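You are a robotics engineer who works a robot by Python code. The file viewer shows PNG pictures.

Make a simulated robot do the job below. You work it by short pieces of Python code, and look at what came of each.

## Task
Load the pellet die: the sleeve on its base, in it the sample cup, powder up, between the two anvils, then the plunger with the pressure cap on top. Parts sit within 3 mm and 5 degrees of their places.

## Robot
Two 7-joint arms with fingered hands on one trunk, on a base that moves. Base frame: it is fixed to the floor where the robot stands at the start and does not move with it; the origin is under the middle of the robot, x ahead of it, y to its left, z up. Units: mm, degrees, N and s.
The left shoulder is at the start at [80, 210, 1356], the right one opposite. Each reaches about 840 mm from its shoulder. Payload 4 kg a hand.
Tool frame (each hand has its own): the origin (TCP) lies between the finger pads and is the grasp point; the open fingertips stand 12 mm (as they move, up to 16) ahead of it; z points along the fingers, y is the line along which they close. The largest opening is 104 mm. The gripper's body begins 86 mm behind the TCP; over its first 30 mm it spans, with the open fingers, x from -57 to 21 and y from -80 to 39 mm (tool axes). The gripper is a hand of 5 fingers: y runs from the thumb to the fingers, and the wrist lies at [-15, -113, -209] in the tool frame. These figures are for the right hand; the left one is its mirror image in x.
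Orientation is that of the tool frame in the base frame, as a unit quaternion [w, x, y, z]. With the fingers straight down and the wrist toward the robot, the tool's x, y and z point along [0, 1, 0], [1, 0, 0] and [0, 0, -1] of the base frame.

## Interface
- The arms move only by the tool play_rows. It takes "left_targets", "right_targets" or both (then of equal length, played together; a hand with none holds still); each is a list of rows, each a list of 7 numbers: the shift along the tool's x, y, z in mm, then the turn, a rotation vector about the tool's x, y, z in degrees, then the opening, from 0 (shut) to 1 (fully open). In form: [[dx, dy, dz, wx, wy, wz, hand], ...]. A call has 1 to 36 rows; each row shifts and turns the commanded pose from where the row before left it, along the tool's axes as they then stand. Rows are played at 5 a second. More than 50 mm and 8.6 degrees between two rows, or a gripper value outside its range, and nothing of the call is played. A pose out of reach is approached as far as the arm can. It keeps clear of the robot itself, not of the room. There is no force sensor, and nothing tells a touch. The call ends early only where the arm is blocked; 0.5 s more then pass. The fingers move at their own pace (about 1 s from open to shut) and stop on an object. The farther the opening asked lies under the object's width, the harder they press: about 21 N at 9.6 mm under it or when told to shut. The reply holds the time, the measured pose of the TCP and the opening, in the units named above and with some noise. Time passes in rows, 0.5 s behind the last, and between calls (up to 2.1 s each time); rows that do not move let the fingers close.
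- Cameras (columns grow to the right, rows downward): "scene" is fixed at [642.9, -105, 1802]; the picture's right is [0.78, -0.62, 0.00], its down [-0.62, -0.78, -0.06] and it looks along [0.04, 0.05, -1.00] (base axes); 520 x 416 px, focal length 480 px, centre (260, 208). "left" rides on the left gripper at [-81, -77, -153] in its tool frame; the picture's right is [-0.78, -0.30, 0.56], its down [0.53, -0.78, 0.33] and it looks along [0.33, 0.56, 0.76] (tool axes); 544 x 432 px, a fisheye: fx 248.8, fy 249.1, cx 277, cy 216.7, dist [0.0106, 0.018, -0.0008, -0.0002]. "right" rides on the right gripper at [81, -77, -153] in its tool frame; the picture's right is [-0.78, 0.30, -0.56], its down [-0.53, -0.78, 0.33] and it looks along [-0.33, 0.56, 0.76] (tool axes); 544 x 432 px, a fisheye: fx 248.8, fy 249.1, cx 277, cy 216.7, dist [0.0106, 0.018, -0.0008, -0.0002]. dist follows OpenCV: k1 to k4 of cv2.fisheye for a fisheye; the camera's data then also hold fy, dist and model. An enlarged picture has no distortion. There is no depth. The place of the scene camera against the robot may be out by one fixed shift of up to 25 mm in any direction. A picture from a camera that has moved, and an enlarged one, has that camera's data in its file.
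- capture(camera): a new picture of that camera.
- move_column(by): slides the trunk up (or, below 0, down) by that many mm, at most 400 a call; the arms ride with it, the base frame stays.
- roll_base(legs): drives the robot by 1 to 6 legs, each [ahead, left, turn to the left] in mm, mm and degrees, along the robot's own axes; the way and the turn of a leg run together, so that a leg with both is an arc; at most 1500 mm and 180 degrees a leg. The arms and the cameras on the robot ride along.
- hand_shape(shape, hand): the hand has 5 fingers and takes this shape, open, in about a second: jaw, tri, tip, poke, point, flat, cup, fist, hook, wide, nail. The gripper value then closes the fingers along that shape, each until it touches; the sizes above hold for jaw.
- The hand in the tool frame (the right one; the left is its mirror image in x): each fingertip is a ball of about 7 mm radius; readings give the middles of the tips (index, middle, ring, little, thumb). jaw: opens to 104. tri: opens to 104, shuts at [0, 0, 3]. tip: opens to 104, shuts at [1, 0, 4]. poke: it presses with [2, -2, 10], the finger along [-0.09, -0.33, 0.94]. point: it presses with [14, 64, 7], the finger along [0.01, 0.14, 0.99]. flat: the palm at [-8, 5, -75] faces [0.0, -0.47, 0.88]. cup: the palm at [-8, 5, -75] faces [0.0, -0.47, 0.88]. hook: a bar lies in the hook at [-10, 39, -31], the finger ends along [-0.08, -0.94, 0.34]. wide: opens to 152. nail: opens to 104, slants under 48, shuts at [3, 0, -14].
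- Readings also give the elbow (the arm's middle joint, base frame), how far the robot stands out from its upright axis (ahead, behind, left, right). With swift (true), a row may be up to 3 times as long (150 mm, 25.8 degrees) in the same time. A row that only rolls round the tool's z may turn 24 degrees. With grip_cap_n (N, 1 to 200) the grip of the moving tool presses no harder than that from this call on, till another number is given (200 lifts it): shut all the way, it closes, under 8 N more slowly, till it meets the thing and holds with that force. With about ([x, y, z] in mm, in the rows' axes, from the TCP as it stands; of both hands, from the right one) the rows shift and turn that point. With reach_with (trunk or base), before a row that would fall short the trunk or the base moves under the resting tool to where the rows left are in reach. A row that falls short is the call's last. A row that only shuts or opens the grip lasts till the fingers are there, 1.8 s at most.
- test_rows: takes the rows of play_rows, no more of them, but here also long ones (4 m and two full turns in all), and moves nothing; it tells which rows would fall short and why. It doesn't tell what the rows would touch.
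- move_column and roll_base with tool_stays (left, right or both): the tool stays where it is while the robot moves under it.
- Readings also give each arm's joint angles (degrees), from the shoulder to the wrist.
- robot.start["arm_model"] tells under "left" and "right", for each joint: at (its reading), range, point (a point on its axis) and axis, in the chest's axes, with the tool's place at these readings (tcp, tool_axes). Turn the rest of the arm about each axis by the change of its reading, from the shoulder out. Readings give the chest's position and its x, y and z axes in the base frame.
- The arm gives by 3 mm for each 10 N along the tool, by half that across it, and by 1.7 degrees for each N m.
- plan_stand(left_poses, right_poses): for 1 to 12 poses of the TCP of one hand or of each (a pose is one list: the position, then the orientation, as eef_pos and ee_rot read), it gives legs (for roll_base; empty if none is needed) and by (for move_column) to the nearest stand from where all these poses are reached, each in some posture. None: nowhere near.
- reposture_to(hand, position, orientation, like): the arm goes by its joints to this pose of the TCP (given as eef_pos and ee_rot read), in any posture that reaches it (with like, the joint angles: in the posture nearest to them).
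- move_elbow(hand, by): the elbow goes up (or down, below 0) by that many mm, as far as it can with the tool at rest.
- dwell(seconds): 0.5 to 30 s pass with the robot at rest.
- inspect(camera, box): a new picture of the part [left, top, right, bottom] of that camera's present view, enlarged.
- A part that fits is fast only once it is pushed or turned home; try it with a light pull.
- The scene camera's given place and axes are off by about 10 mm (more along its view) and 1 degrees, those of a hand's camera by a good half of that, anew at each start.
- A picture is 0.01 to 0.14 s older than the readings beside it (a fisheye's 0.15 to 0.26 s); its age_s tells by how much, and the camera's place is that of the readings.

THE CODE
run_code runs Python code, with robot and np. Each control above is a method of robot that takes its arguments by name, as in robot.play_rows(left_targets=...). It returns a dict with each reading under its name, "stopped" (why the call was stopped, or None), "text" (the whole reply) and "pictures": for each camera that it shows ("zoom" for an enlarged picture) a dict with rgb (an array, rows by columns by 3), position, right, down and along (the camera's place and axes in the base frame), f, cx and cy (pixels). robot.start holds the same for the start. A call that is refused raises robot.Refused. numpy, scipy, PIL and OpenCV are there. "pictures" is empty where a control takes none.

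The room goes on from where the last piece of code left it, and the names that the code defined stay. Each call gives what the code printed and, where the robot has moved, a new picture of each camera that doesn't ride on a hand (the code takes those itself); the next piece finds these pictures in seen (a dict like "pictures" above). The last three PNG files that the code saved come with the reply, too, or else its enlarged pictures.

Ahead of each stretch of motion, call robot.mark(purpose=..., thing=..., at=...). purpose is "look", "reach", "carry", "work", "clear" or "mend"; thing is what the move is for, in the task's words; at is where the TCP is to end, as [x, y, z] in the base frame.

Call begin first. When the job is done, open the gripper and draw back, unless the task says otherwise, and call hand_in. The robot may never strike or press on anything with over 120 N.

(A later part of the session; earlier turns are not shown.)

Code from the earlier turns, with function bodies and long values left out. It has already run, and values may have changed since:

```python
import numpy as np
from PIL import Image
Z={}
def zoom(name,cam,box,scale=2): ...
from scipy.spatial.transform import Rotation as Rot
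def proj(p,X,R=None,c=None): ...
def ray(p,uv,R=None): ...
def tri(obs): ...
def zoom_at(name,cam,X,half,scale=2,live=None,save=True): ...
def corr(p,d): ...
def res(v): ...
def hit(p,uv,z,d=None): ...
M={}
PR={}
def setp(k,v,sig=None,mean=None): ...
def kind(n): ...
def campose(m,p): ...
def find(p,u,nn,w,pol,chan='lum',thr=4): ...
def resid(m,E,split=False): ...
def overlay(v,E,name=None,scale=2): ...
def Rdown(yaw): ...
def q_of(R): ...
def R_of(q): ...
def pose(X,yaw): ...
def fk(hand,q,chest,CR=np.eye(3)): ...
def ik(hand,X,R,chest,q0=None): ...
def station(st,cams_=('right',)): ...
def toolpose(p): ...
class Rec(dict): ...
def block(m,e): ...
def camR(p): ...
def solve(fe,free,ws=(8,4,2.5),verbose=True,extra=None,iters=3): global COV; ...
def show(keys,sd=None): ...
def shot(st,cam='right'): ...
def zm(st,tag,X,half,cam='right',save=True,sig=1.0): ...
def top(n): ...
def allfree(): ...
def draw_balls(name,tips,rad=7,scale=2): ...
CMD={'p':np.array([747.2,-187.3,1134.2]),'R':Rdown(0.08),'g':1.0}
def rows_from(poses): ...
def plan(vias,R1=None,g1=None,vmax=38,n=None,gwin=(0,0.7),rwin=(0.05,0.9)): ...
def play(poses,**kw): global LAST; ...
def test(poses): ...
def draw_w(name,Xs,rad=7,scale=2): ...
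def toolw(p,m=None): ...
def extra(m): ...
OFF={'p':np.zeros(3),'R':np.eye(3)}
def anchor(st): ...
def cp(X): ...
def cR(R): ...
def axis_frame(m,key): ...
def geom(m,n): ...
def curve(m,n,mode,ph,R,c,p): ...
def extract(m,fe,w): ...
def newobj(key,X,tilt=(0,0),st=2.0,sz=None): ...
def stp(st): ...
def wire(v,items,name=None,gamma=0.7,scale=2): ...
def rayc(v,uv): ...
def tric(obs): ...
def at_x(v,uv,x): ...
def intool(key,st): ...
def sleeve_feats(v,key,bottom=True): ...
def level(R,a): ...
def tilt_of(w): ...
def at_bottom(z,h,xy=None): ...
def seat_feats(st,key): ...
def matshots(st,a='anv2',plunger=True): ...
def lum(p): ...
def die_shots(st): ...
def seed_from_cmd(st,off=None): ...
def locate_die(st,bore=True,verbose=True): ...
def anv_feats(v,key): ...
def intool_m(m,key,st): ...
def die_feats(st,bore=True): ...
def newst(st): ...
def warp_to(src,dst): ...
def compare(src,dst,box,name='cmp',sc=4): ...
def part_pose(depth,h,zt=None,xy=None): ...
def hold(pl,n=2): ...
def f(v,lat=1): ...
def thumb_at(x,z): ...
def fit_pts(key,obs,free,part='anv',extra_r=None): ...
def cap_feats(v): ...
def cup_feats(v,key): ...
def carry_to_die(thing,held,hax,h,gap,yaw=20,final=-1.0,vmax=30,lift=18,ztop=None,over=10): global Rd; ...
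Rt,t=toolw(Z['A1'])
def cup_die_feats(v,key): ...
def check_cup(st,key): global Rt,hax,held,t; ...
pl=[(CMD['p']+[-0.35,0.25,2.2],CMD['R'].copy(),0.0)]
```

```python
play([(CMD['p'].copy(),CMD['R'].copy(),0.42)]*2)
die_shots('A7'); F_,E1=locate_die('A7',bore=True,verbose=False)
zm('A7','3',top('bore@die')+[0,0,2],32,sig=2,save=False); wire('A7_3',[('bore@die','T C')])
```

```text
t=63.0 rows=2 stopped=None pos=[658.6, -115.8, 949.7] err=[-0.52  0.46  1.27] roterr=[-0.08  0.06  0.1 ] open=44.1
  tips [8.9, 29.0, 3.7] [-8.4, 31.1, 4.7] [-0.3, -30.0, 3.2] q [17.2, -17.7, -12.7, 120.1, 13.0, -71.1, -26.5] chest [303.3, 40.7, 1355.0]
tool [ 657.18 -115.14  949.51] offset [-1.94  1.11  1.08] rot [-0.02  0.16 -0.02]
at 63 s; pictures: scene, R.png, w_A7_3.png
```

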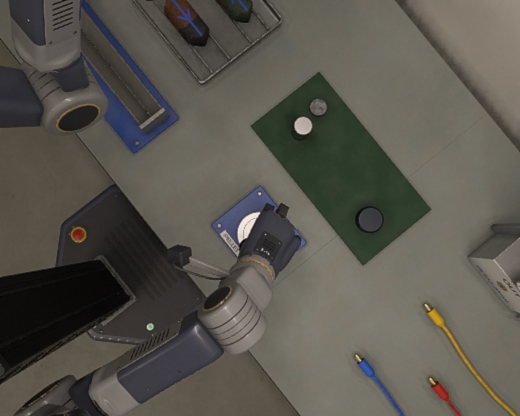

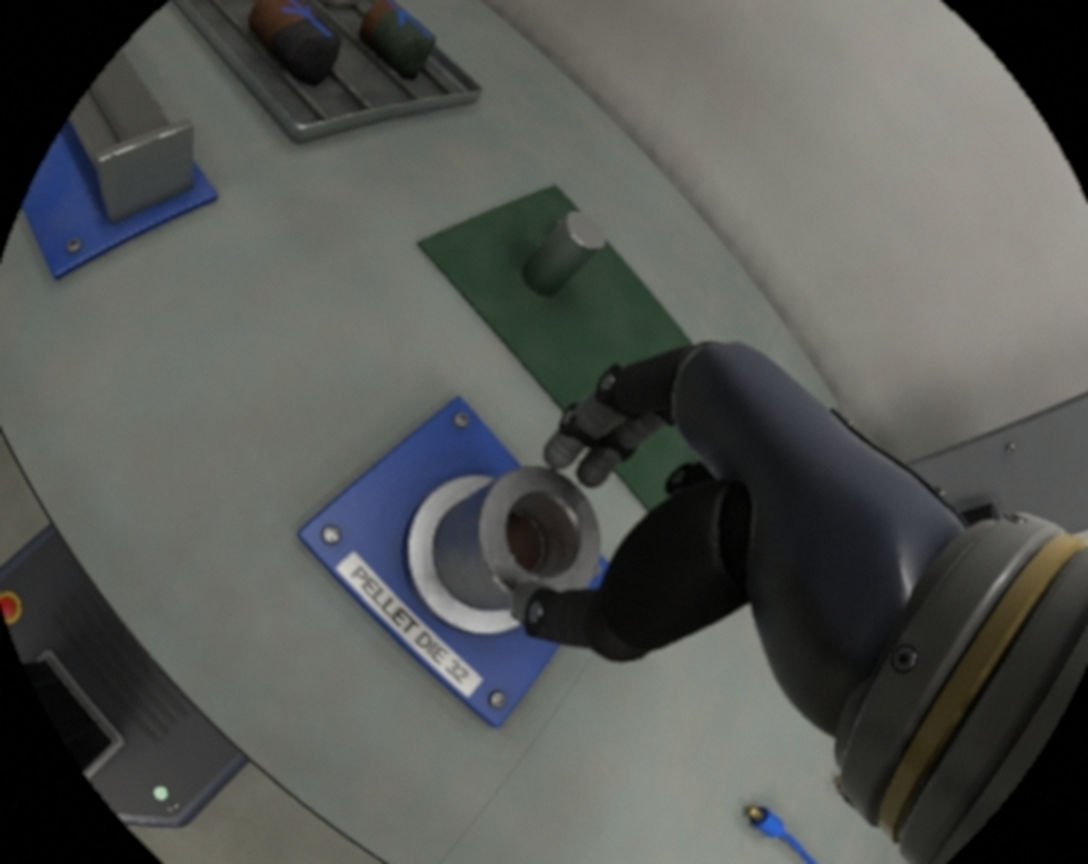

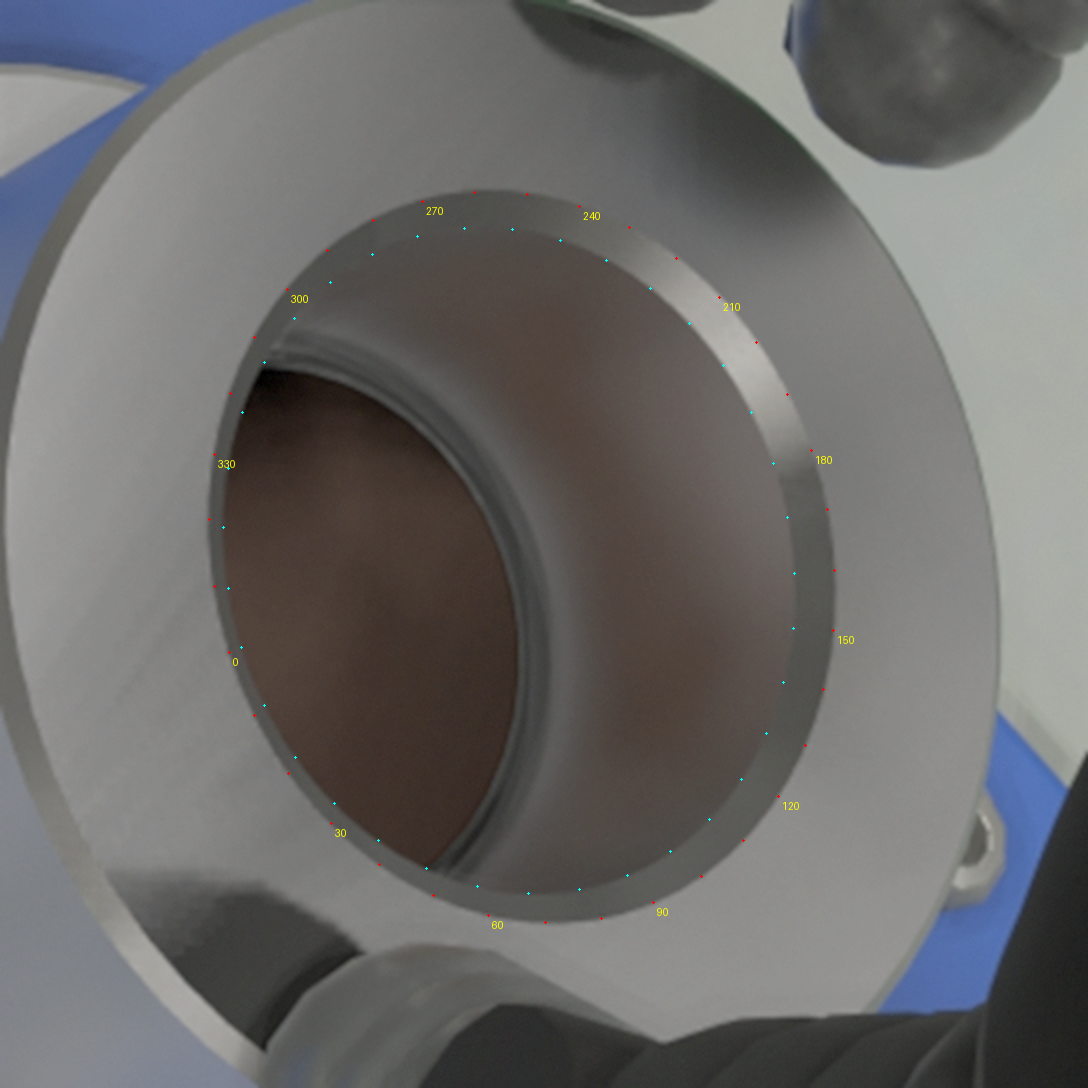

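```python
B0=top('bore@die'); k=newobj('#c8',[B0[0],B0[1],912],st=1.0)
for a in 'xy': PR['#c8.'+a]=(M['#c8.'+a],0.25)
E,sd=solve([('A7_3','powder#c8','T',-1,{'chan':'chr','arc':[(110,250)],'step':2,'thr':1.5})],k,ws=(12,6,3)); show(k,sd); print('expected',M['boss.z']+12.35+M['cup.h'])
OFF['p']=np.array([-0.8,1.8,0.1]); OFF['R']=Rot.from_rotvec(np.radians([-0.1,0.0,-0.3])).as_matrix()
c_=top('anv2'); Rg=Rdown(58); tgt=np.array([c_[0],c_[1],M['mat.z']+15.8])-Rg@np.array([0,0.5,0])
s0=CMD['p'].copy(); e0=cp(tgt); d=e0-s0
pl=plan([s0+[3,1,10],s0+d*[.35,.3,0]+[0,0,17],e0-d*[.16,.2,0]+[0,0,84],e0-d*[.02,.03,0]+[0,0,66],e0+[0,0,40],e0+[0,0,8]],cR(Rg),0.44,vmax=34,rwin=(0.05,0.62))
pl+=[(e0+[0,0,z],pl[-1][1],0.44) for z in (3,0.6,0)]
def clearance(pl,P_,r_,ztop):
    out=[]
    for X,R_,g in pl:
        X=X+OFF['p']; m=1e9
        for q,rad in [((9,30,4),9),((-9,30,4),9),((0,-30,3),10),((0,-38,-17),11),((0,-46,-42),14),((-30,10,-45),14)]:
            w=X+R_@np.array(q,float); dr=np.hypot(*(w[:2]-P_[:2]))-r_; dz=w[2]-ztop; m=min(m,np.hypot(max(dr,0),max(dz,0))-rad)
        out.append(round(m))
    return out
print(np.array([p_[0] for p_ in pl]).round(0).tolist()); print(clearance(pl,top('plunger'),16.1,top('plunger')[2])); test(pl)
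print(ik('right',tgt,Rg,np.array([304,40,1355.]))[0])
```

```text
A7_3:powder#c8:T n=68 0.00/0.23 | 
#c8.x=657.01±0.22, #c8.y=-115.28±0.14, #c8.z=911.38±0.41, #c8.tx=-0.13±0.84, #c8.ty=0.14±0.85
expected 912.0099535009489
[[660.0, -116.0, 953.0], [667.0, -113.0, 960.0], [683.0, -107.0, 963.0], [705.0, -97.0, 965.0], [730.0, -86.0, 965.0], [758.0, -73.0, 965.0], [787.0, -59.0, 965.0], [816.0, -44.0, 964.0], [844.0, -29.0, 962.0], [870.0, -14.0, 957.0], [889.0, -2.0, 942.0], [893.0, 1.0, 919.0], [893.0, 1.0, 901.0], [893.0, 1.0, 889.0], [893.0, 1.0, 885.0], [893.0, 1.0, 880.0], [893.0, 1.0, 878.0], [893.0, 1.0, 877.0]]
[151, 146, 130, 109, 83, 57, 35, 29, 27, 25, 17, 14, 12, 11, 10, 9, 9, 9]
every row is in reach
right fingertips at the last pose, as now bent (base frame): [[899.0, 31.0, 874.0], [916.0, 24.0, 874.0], [909.0, -17.0, 934.0], [919.0, -24.0, 940.0], [876.0, -24.0, 875.0]]
[ -4.12  38.13  -9.89  44.32  37.05 -58.97 -57.63]
at 63 s; pictures: scene
```

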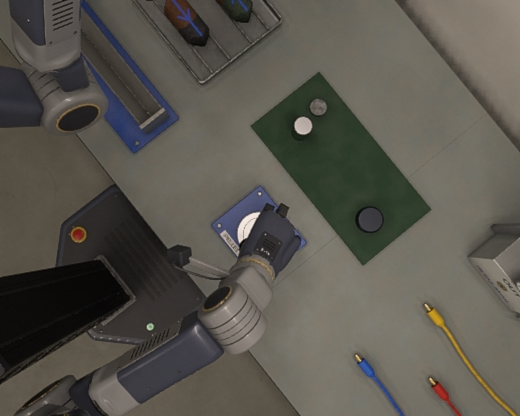

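```python
robot.mark(purpose='reach',thing='second anvil',at=[float(a) for a in tgt])
play(hold(pl,3))
p=shot('B1'); Image.fromarray(p['rgb']).resize((1088,864),Image.LANCZOS).save('R.png')
zm('B1','1',top('anv2'),44,sig=1.5,save=False); zm('B1','2',top('plunger'),56,save=False,sig=1.5); zm('B1','m',[900,40,861],120,save=False)
seed_from_cmd('B1')
wire('B1_1',[('anv2','T C B'),('plunger','T')]); wire('B1_2',[('plunger','T C B')])
```

```text
t=67.8 rows=21 stopped=None pos=[891.8, 2.2, 877.8] err=[-1.2   0.97  0.5 ] roterr=[-0.04  0.22 -0.24] open=43.7
  tips [9.0, 29.3, 4.3] [-8.8, 28.9, 3.1] [-0.3, -30.0, 3.2] q [-0.7, 38.1, -17.0, 45.7, 40.7, -58.5, -55.7] chest [304.7, 40.6, 1354.6]
at 68 s; pictures: scene, R.png, w_B1_1.png, w_B1_2.png
```

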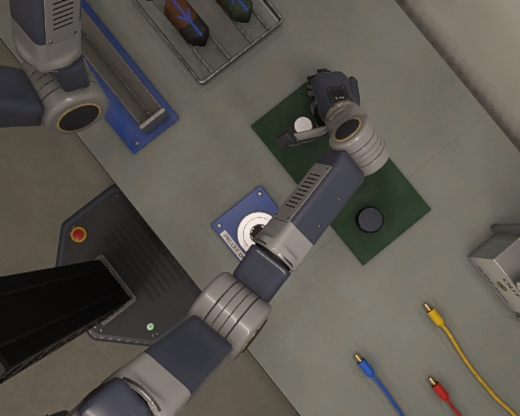

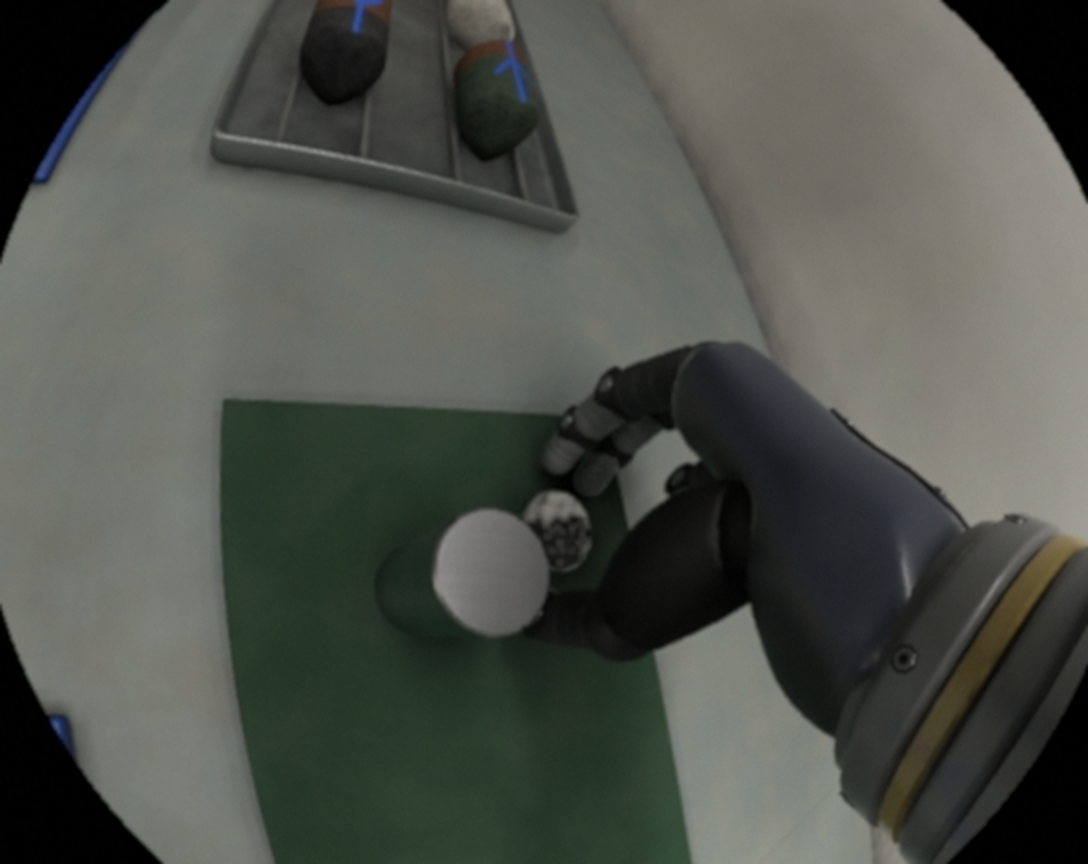

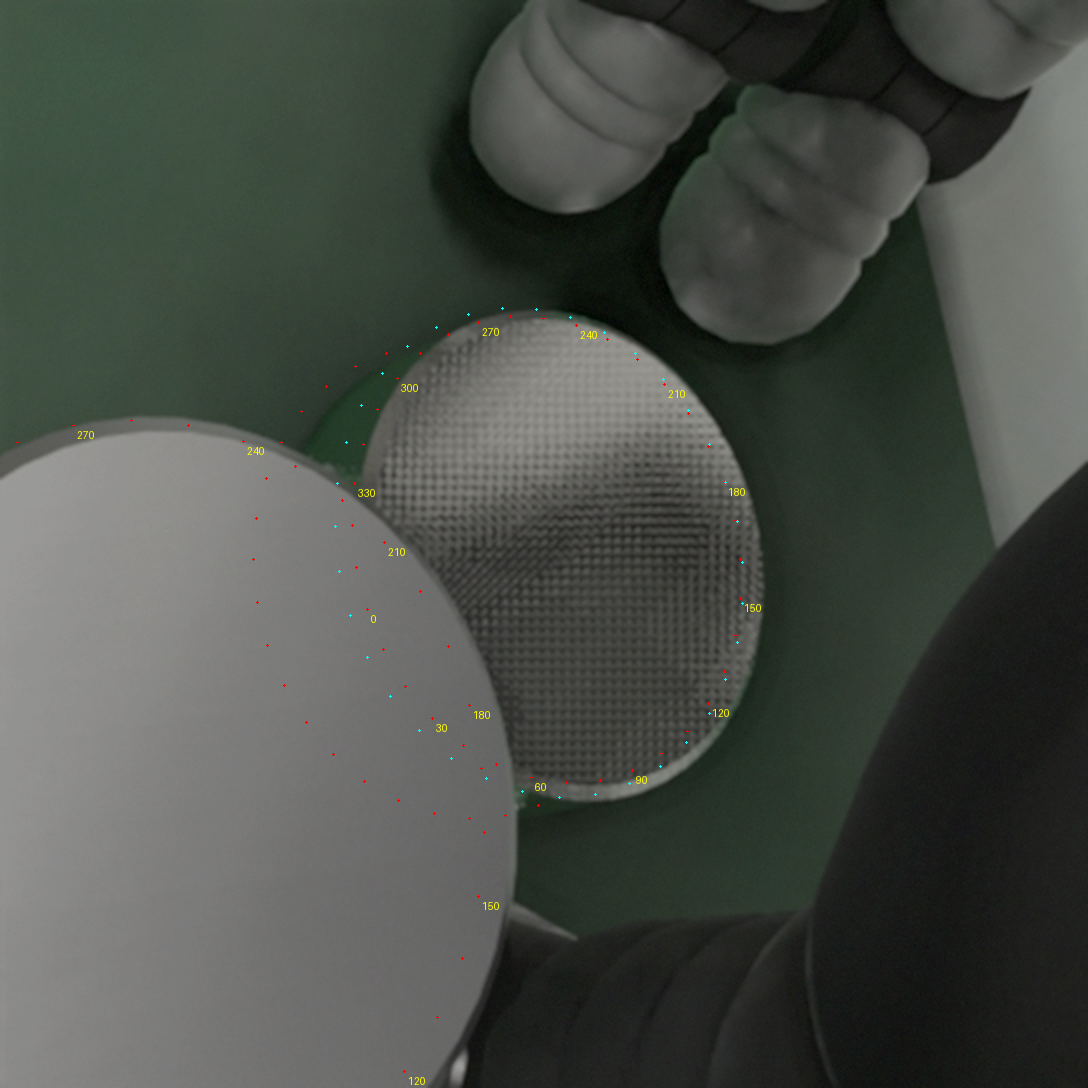

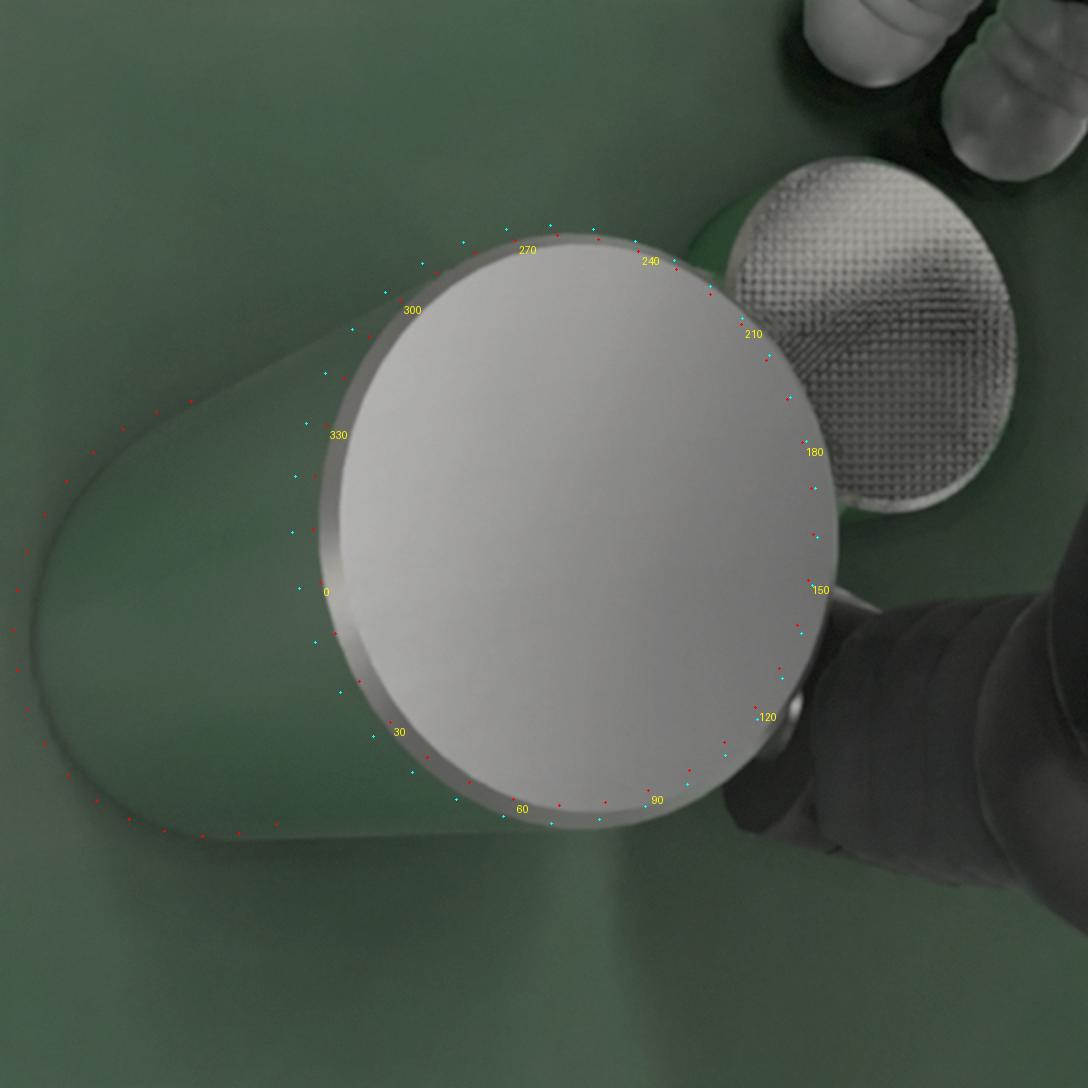

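```python
def pl_feats(st): return [(st+'_2','plunger','T',-1,{'arc':[(15,345)],'step':4}),(st+'_2','plunger','C',-1,{'arc':[(-60,100)],'step':4,'w':.6}),(st+'_m','mat','DC',0,{'n':40,'span':(0.25,0.97)})]
FB1=pl_feats('B1')
solve(FB1[:1],stp('B1')[:3],ws=(18,10,5),verbose=False); E1,sd=solve(FB1,stp('B1'),ws=(3,2.5)); anchor('B1')
def anv2_feats(v,n): return [(v,n,'H',-1,{'step':3,'arc':[(65,320)]})]
k=newobj('#b1',top('anv2'),st=0.1,sz=0.15); E,sd=solve(anv2_feats('B1_1','anv#b1'),k,ws=(8,4,2.5)); show(k,sd); print(top('anv2'))
Rt,t=toolw(Z['B1']); print('in tool',intool('#b1','B1')[0],'tcp over mat',t[2]-M['mat.z']); overlay('B1_1',E)
```

```text
B1_2:plunger:T n=75 0.24/0.20 | B1_2:plunger:C n=40 -0.07/0.11 | B1_m:mat:DC n=37 0.02/0.04 | 
tool [890.86   3.58 877.28] offset [-2.14  2.35 -0.02] rot [ 0.02  0.09 -0.21]
B1_1:anv#b1:H n=80 0.15/0.34 | 
#b1.x=892.55±0.11, #b1.y=3.62±0.04, #b1.z=874.03±0.13, #b1.tx=-0.01±0.10, #b1.ty=-0.02±0.10
[892.47   3.46 873.95]
in tool [-1.42  0.92  3.24] tcp over mat 15.681524076678443
at 68 s; pictures: ov_B1_1.png
```

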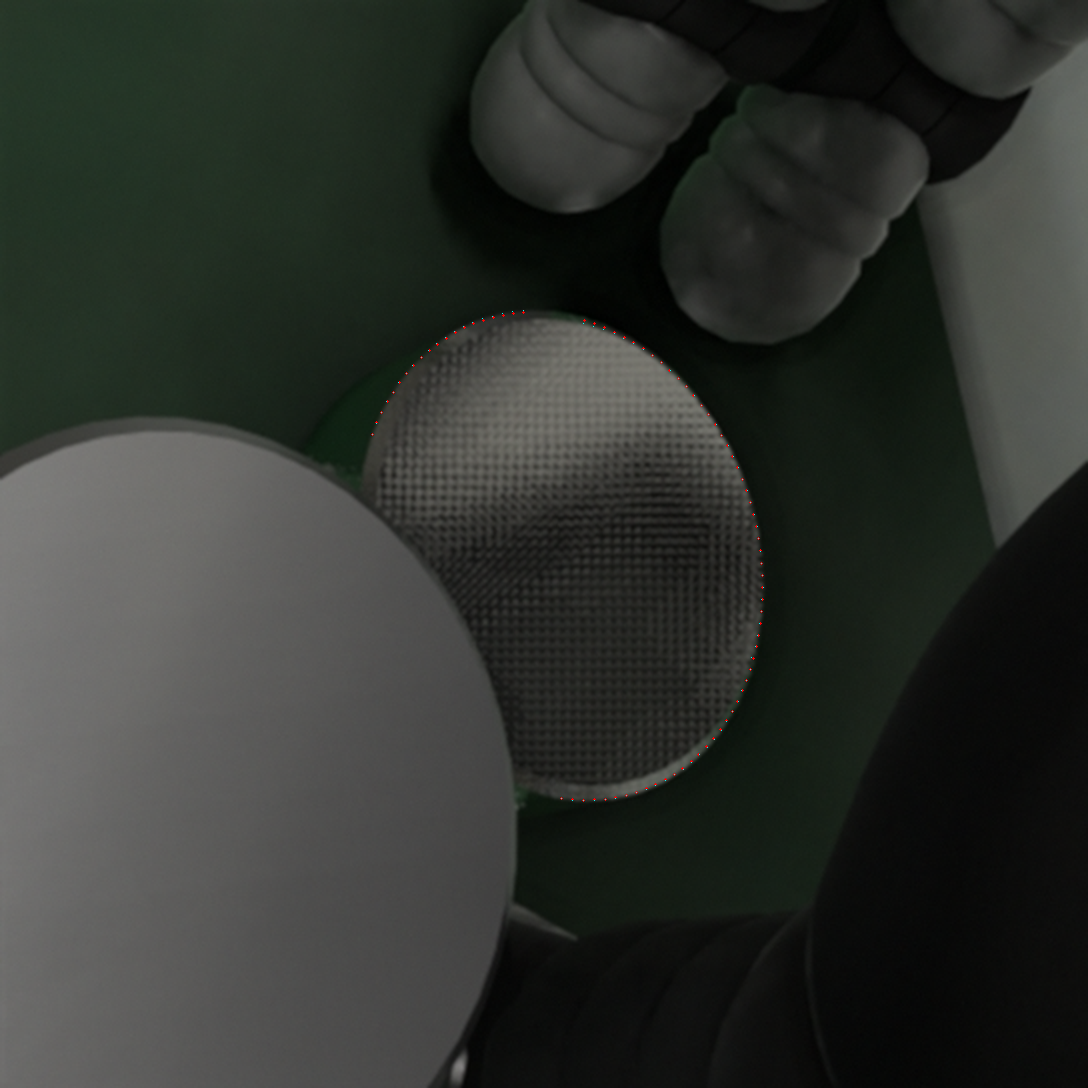

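```python
X=axis_frame(M,'#b1')[0]; tgt=np.array([X[0],X[1],M['mat.z']+14.9])-Rt@np.array([0,0.5,0])
robot.mark(purpose='reach',thing='second anvil',at=[float(a) for a in tgt])
e0=cp(tgt); R_=CMD['R'].copy()
play([(e0,R_,0.40),(e0,R_,0.36),(e0,R_,0.0),(e0,R_,0.0),(e0,R_,0.0),(e0,R_,0.0)],grip_cap_n=5)
p=shot('B2'); zm('B2','1',top('anv2'),44,sig=1.5,save=False); zm('B2','2',top('plunger'),56,save=False,sig=1.5); zm('B2','m',[900,40,861],120,save=False)
seed_from_cmd('B2'); FB2=pl_feats('B2')
solve(FB2[:1],stp('B2')[:3],ws=(18,10,5),verbose=False); E1,sd=solve(FB2,stp('B2'),ws=(3,2.5)); anchor('B2')
k=newobj('#b2',X,st=1,sz=0.2); F=[('B2_1','anv#b2','H',-1,{'step':3,'arc':[(80,178),(195,240),(285,325)]})]
solve(F,k[:2],ws=(10,5),verbose=False); E,sd=solve(F,k,ws=(3,2.5)); show(k,sd)
Rt,t=toolw(Z['B2']); held,hax=intool('#b2','B2'); print('in tool',held,np.degrees(hax),'tcp over mat',t[2]-M['mat.z']); overlay('B2_1',E)
```

```text
t=70.1 rows=6 stopped=None pos=[892.2, 0.8, 876.6] err=[-2.23 -0.04  0.08] roterr=[-0.04  0.22 -0.24] open=26.2
  tips [8.9, 21.2, 3.7] [-9.2, 20.3, 4.6] [0.8, -20.9, 3.2] q [-0.7, 38.3, -16.9, 45.3, 40.8, -58.4, -56.0] chest [304.7, 40.4, 1354.6]
B2_2:plunger:T n=74 0.25/0.18 | B2_2:plunger:C n=40 -0.07/0.11 | B2_m:mat:DC n=37 0.02/0.05 | 
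tool [891.74   2.78 877.1 ] offset [-2.69  1.94  0.58] rot [ 0.02  0.02 -0.26]
B2_1:anv#b2:H n=56 0.05/0.30 | 
#b2.x=892.42±0.15, #b2.y=3.27±0.08, #b2.z=874.08±0.19, #b2.tx=-0.31±0.57, #b2.ty=-0.12±0.46
in tool [-0.32  0.77  3.02] [  0.35   0.3  -57.29] tcp over mat 15.497832351184002
at 70 s; pictures: scene, ov_B2_1.png
```

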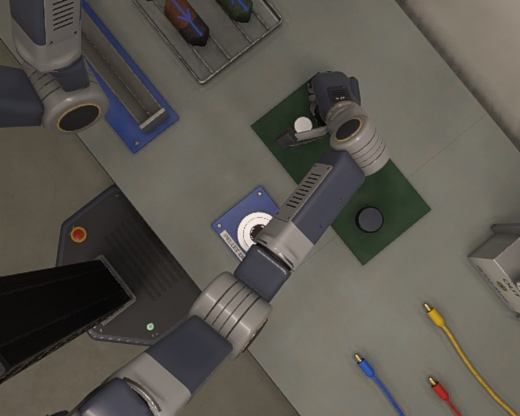

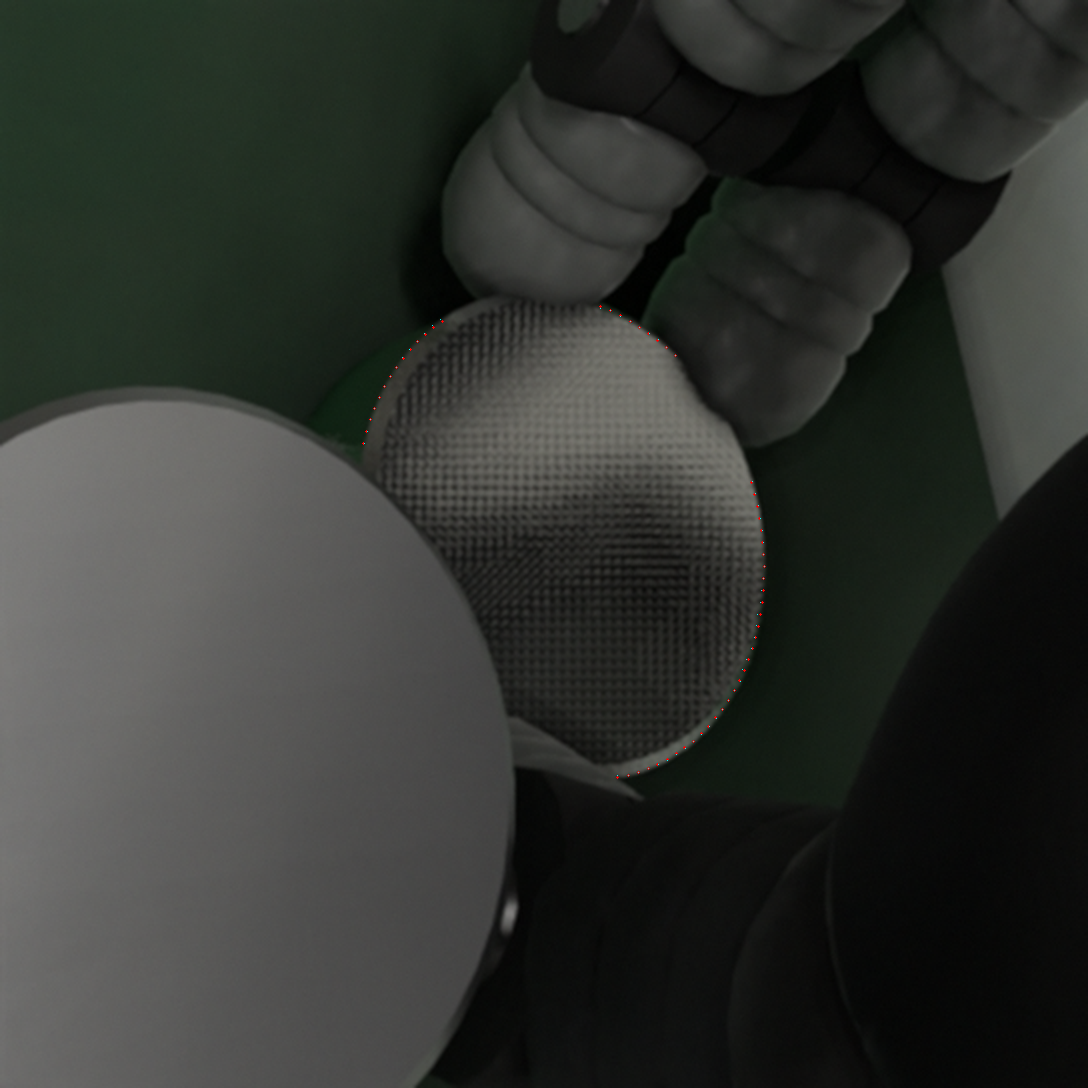

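```python
robot.mark(purpose='carry',thing='second anvil',at=[657.,-115.,951.])
play(hold(plan([CMD['p']+[0,0,12]],n=3),1))
p=shot('B3'); Rt,t=toolw(p); zm('B3','1',Rt@held+t,44,sig=1.5,save=False)
k=newobj('#b3',Rt@held+t,tilt_of(Rt@hax),st=2,sz=0.5); F=[('B3_1','anv#b3','H',-1,{'step':3,'arc':[(80,178),(195,240),(285,350)]})]
solve(F,k[:2],ws=(10,5),verbose=False); E,sd=solve(F,k,ws=(3,2.5)); h3,a3=intool('#b3','B3'); print(h3,np.degrees(a3),held)
overlay('B3_1',E); compare('B2_1','B3_1',(130,110,420,400))
```

```text
t=71.0 rows=4 stopped=None pos=[893.0, 0.8, 889.3] err=[-1.43 -0.04  0.78] roterr=[-0.04  0.22 -0.24] open=26.1
  tips [8.9, 21.2, 3.7] [-9.2, 20.3, 4.6] [0.8, -20.9, 3.2] q [-0.4, 38.2, -17.1, 47.8, 40.0, -60.3, -54.3] chest [304.7, 40.5, 1354.6]
B3_1:anv#b3:H n=64 0.00/0.15 | 
[-0.17  0.82  2.84] [ -0.39   1.44 -57.28] [-0.32  0.77  3.02]
at 71 s; pictures: scene, ov_B3_1.png, cmp.png
```

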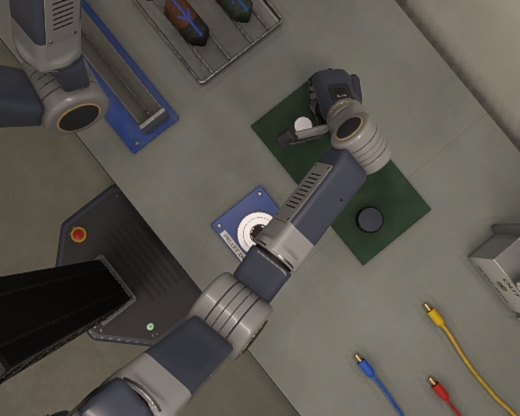

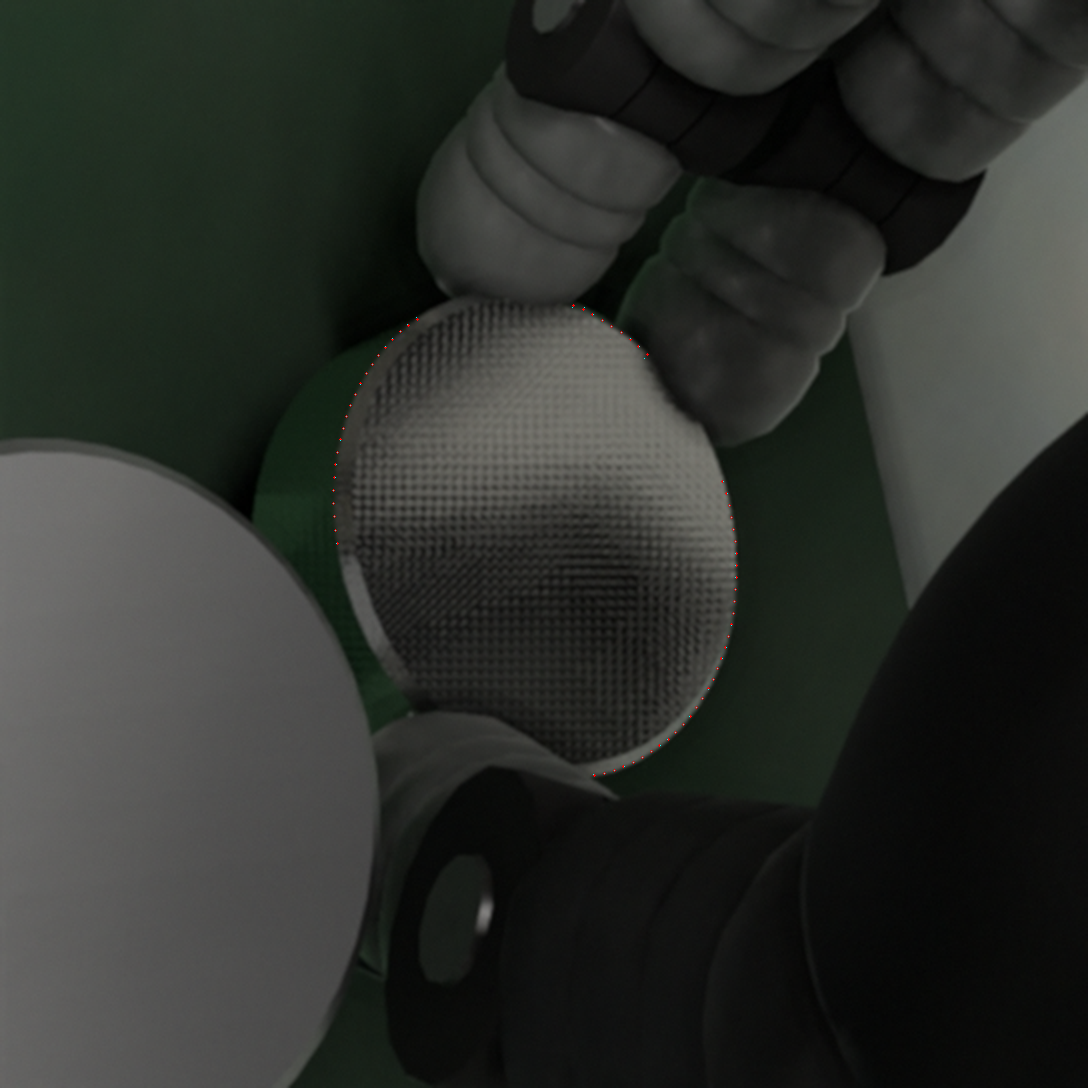

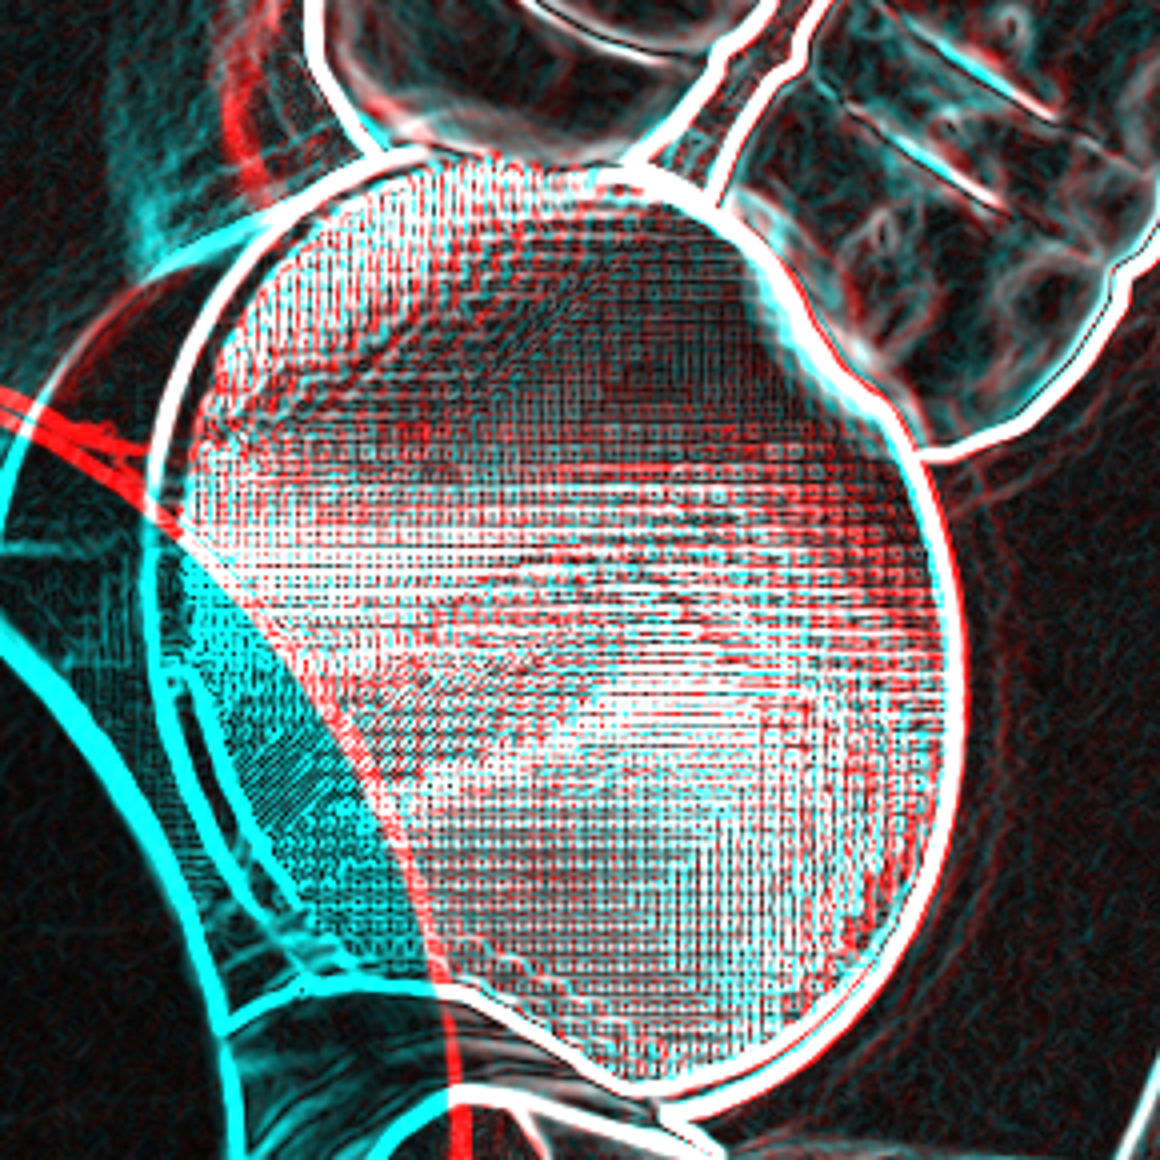

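```python
HB=M['anv.h']; hax=np.array([0,0.005,-1.]); hax/=np.linalg.norm(hax)
OFF_mat=OFF['p'].copy()
OFF['p']=np.array([-1.9,1.1,1.3]); OFF['R']=Rot.from_rotvec(np.radians([-0.15,0.0,-0.1])).as_matrix()
Rd=level(Rdown(20),hax); b=top('bore@die'); gap=3.0
tgt=np.array([b[0],b[1],b[2]+gap+HB])-Rd@held
s0=CMD['p'].copy(); e0=cp(tgt); d=e0-s0
pl=plan([s0+[0,0,30],s0+[0,-1,55],s0+d*[.12,.12,0]+[0,0,74],s0+d*[.5,.5,0]+[0,0,d[2]+15],s0+d*[.9,.9,0]+[0,0,d[2]+11],e0+[0,0,4.5]],cR(Rd),vmax=32,rwin=(0.35,0.88))
pl+=[(e0+[0,0,1.5],pl[-1][1],pl[-1][2]),(e0,pl[-1][1],pl[-1][2])]
pl=hold(pl,3)
print(np.array([p_[0] for p_ in pl]).round(0).tolist())
P=top('plunger'); print(clearance(pl,P,16.2,P[2]))
print([round(float(np.hypot(max(0,np.hypot(*(p_[0][:2]+OFF_mat[:2]-P[:2]))-32.2),max(0,p_[0][2]-15.4-P[2]))),0) for p_ in pl])
test(pl)
```

```text
[[894.0, 1.0, 892.0], [894.0, 1.0, 903.0], [894.0, 1.0, 919.0], [894.0, 0.0, 940.0], [881.0, -6.0, 957.0], [857.0, -18.0, 964.0], [831.0, -30.0, 967.0], [804.0, -44.0, 969.0], [776.0, -58.0, 970.0], [750.0, -71.0, 970.0], [725.0, -83.0, 969.0], [703.0, -94.0, 967.0], [684.0, -103.0, 966.0], [670.0, -110.0, 963.0], [661.0, -115.0, 960.0], [658.0, -116.0, 959.0], [658.0, -116.0, 956.0], [658.0, -116.0, 955.0], [658.0, -116.0, 955.0], [658.0, -116.0, 955.0], [658.0, -116.0, 955.0]]
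[13, 13, 15, 20, 27, 32, 33, 35, 45, 66, 89, 111, 129, 144, 153, 156, 155, 155, 155, 155, 155]
[24.0, 24.0, 24.0, 24.0, 22.0, 26.0, 30.0, 35.0, 55.0, 81.0, 106.0, 130.0, 150.0, 165.0, 174.0, 178.0, 177.0, 177.0, 177.0, 177.0, 177.0]
every row is in reach
right fingertips at the last pose, as now bent (base frame): [[673.0, -100.0, 952.0], [679.0, -117.0, 952.0], [659.0, -141.0, 1020.0], [664.0, -152.0, 1025.0], [637.0, -122.0, 953.0]]
at 71 s; pictures: scene
```

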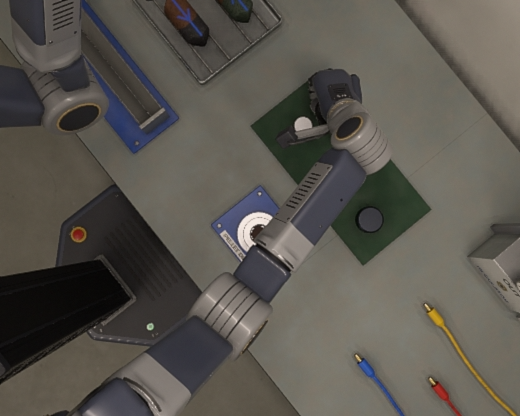

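```python
robot.mark(purpose='carry',thing='second anvil',at=[float(tgt[0]),float(tgt[1]),float(tgt[2]-6)])
r=play(pl)
die_shots('B4'); F_,E1=locate_die('B4',bore=True,verbose=True)
Rt,t=toolw(Z['B4']); ko=newobj('#b4',Rt@held+t,tilt_of(Rt@hax),st=1.0,sz=0.4)
wire('B4_1',[('anv#b4','T C B'),('bore@die','T C')])
Image.fromarray(Z['B4_1']['rgb']).resize((Z['B4_1']['rgb'].shape[1]*2,Z['B4_1']['rgb'].shape[0]*2),Image.LANCZOS).save('B4_1.png')
```

```text
t=75.3 rows=21 stopped=None pos=[656.9, -116.2, 954.9] err=[-1.25  0.    0.03] roterr=[-0.06  0.14 -0.06] open=26.1
  tips [8.9, 21.2, 3.7] [-9.2, 20.3, 4.6] [0.8, -20.9, 3.2] q [13.2, -19.3, -10.2, 121.8, 12.1, -68.7, -25.5] chest [302.9, 39.0, 1355.3]
B4_2:disc:T n=50 0.06/0.23 | B4_m:mat:DC n=50 -0.01/0.06 | B4_2:sleeve@die:S- n=25 -0.03/0.05 | B4_2:sleeve@die:S+ n=25 -0.06/0.06 | B4_1:sleeve@die:T n=36 -0.20/0.18 | B4_1:sleeve@die:C n=8 -0.27/0.34 | B4_2:sleeve@die:B n=34 0.01/0.07 | B4_1:bore@die:T n=18 0.37/0.34 | 
tool [ 655.9  -115.12  955.28] offset [-2.25  1.08  0.4 ] rot [-0.29  0.06 -0.17]
at 75 s; pictures: scene, R.png, w_B4_1.png, B4_1.png
```

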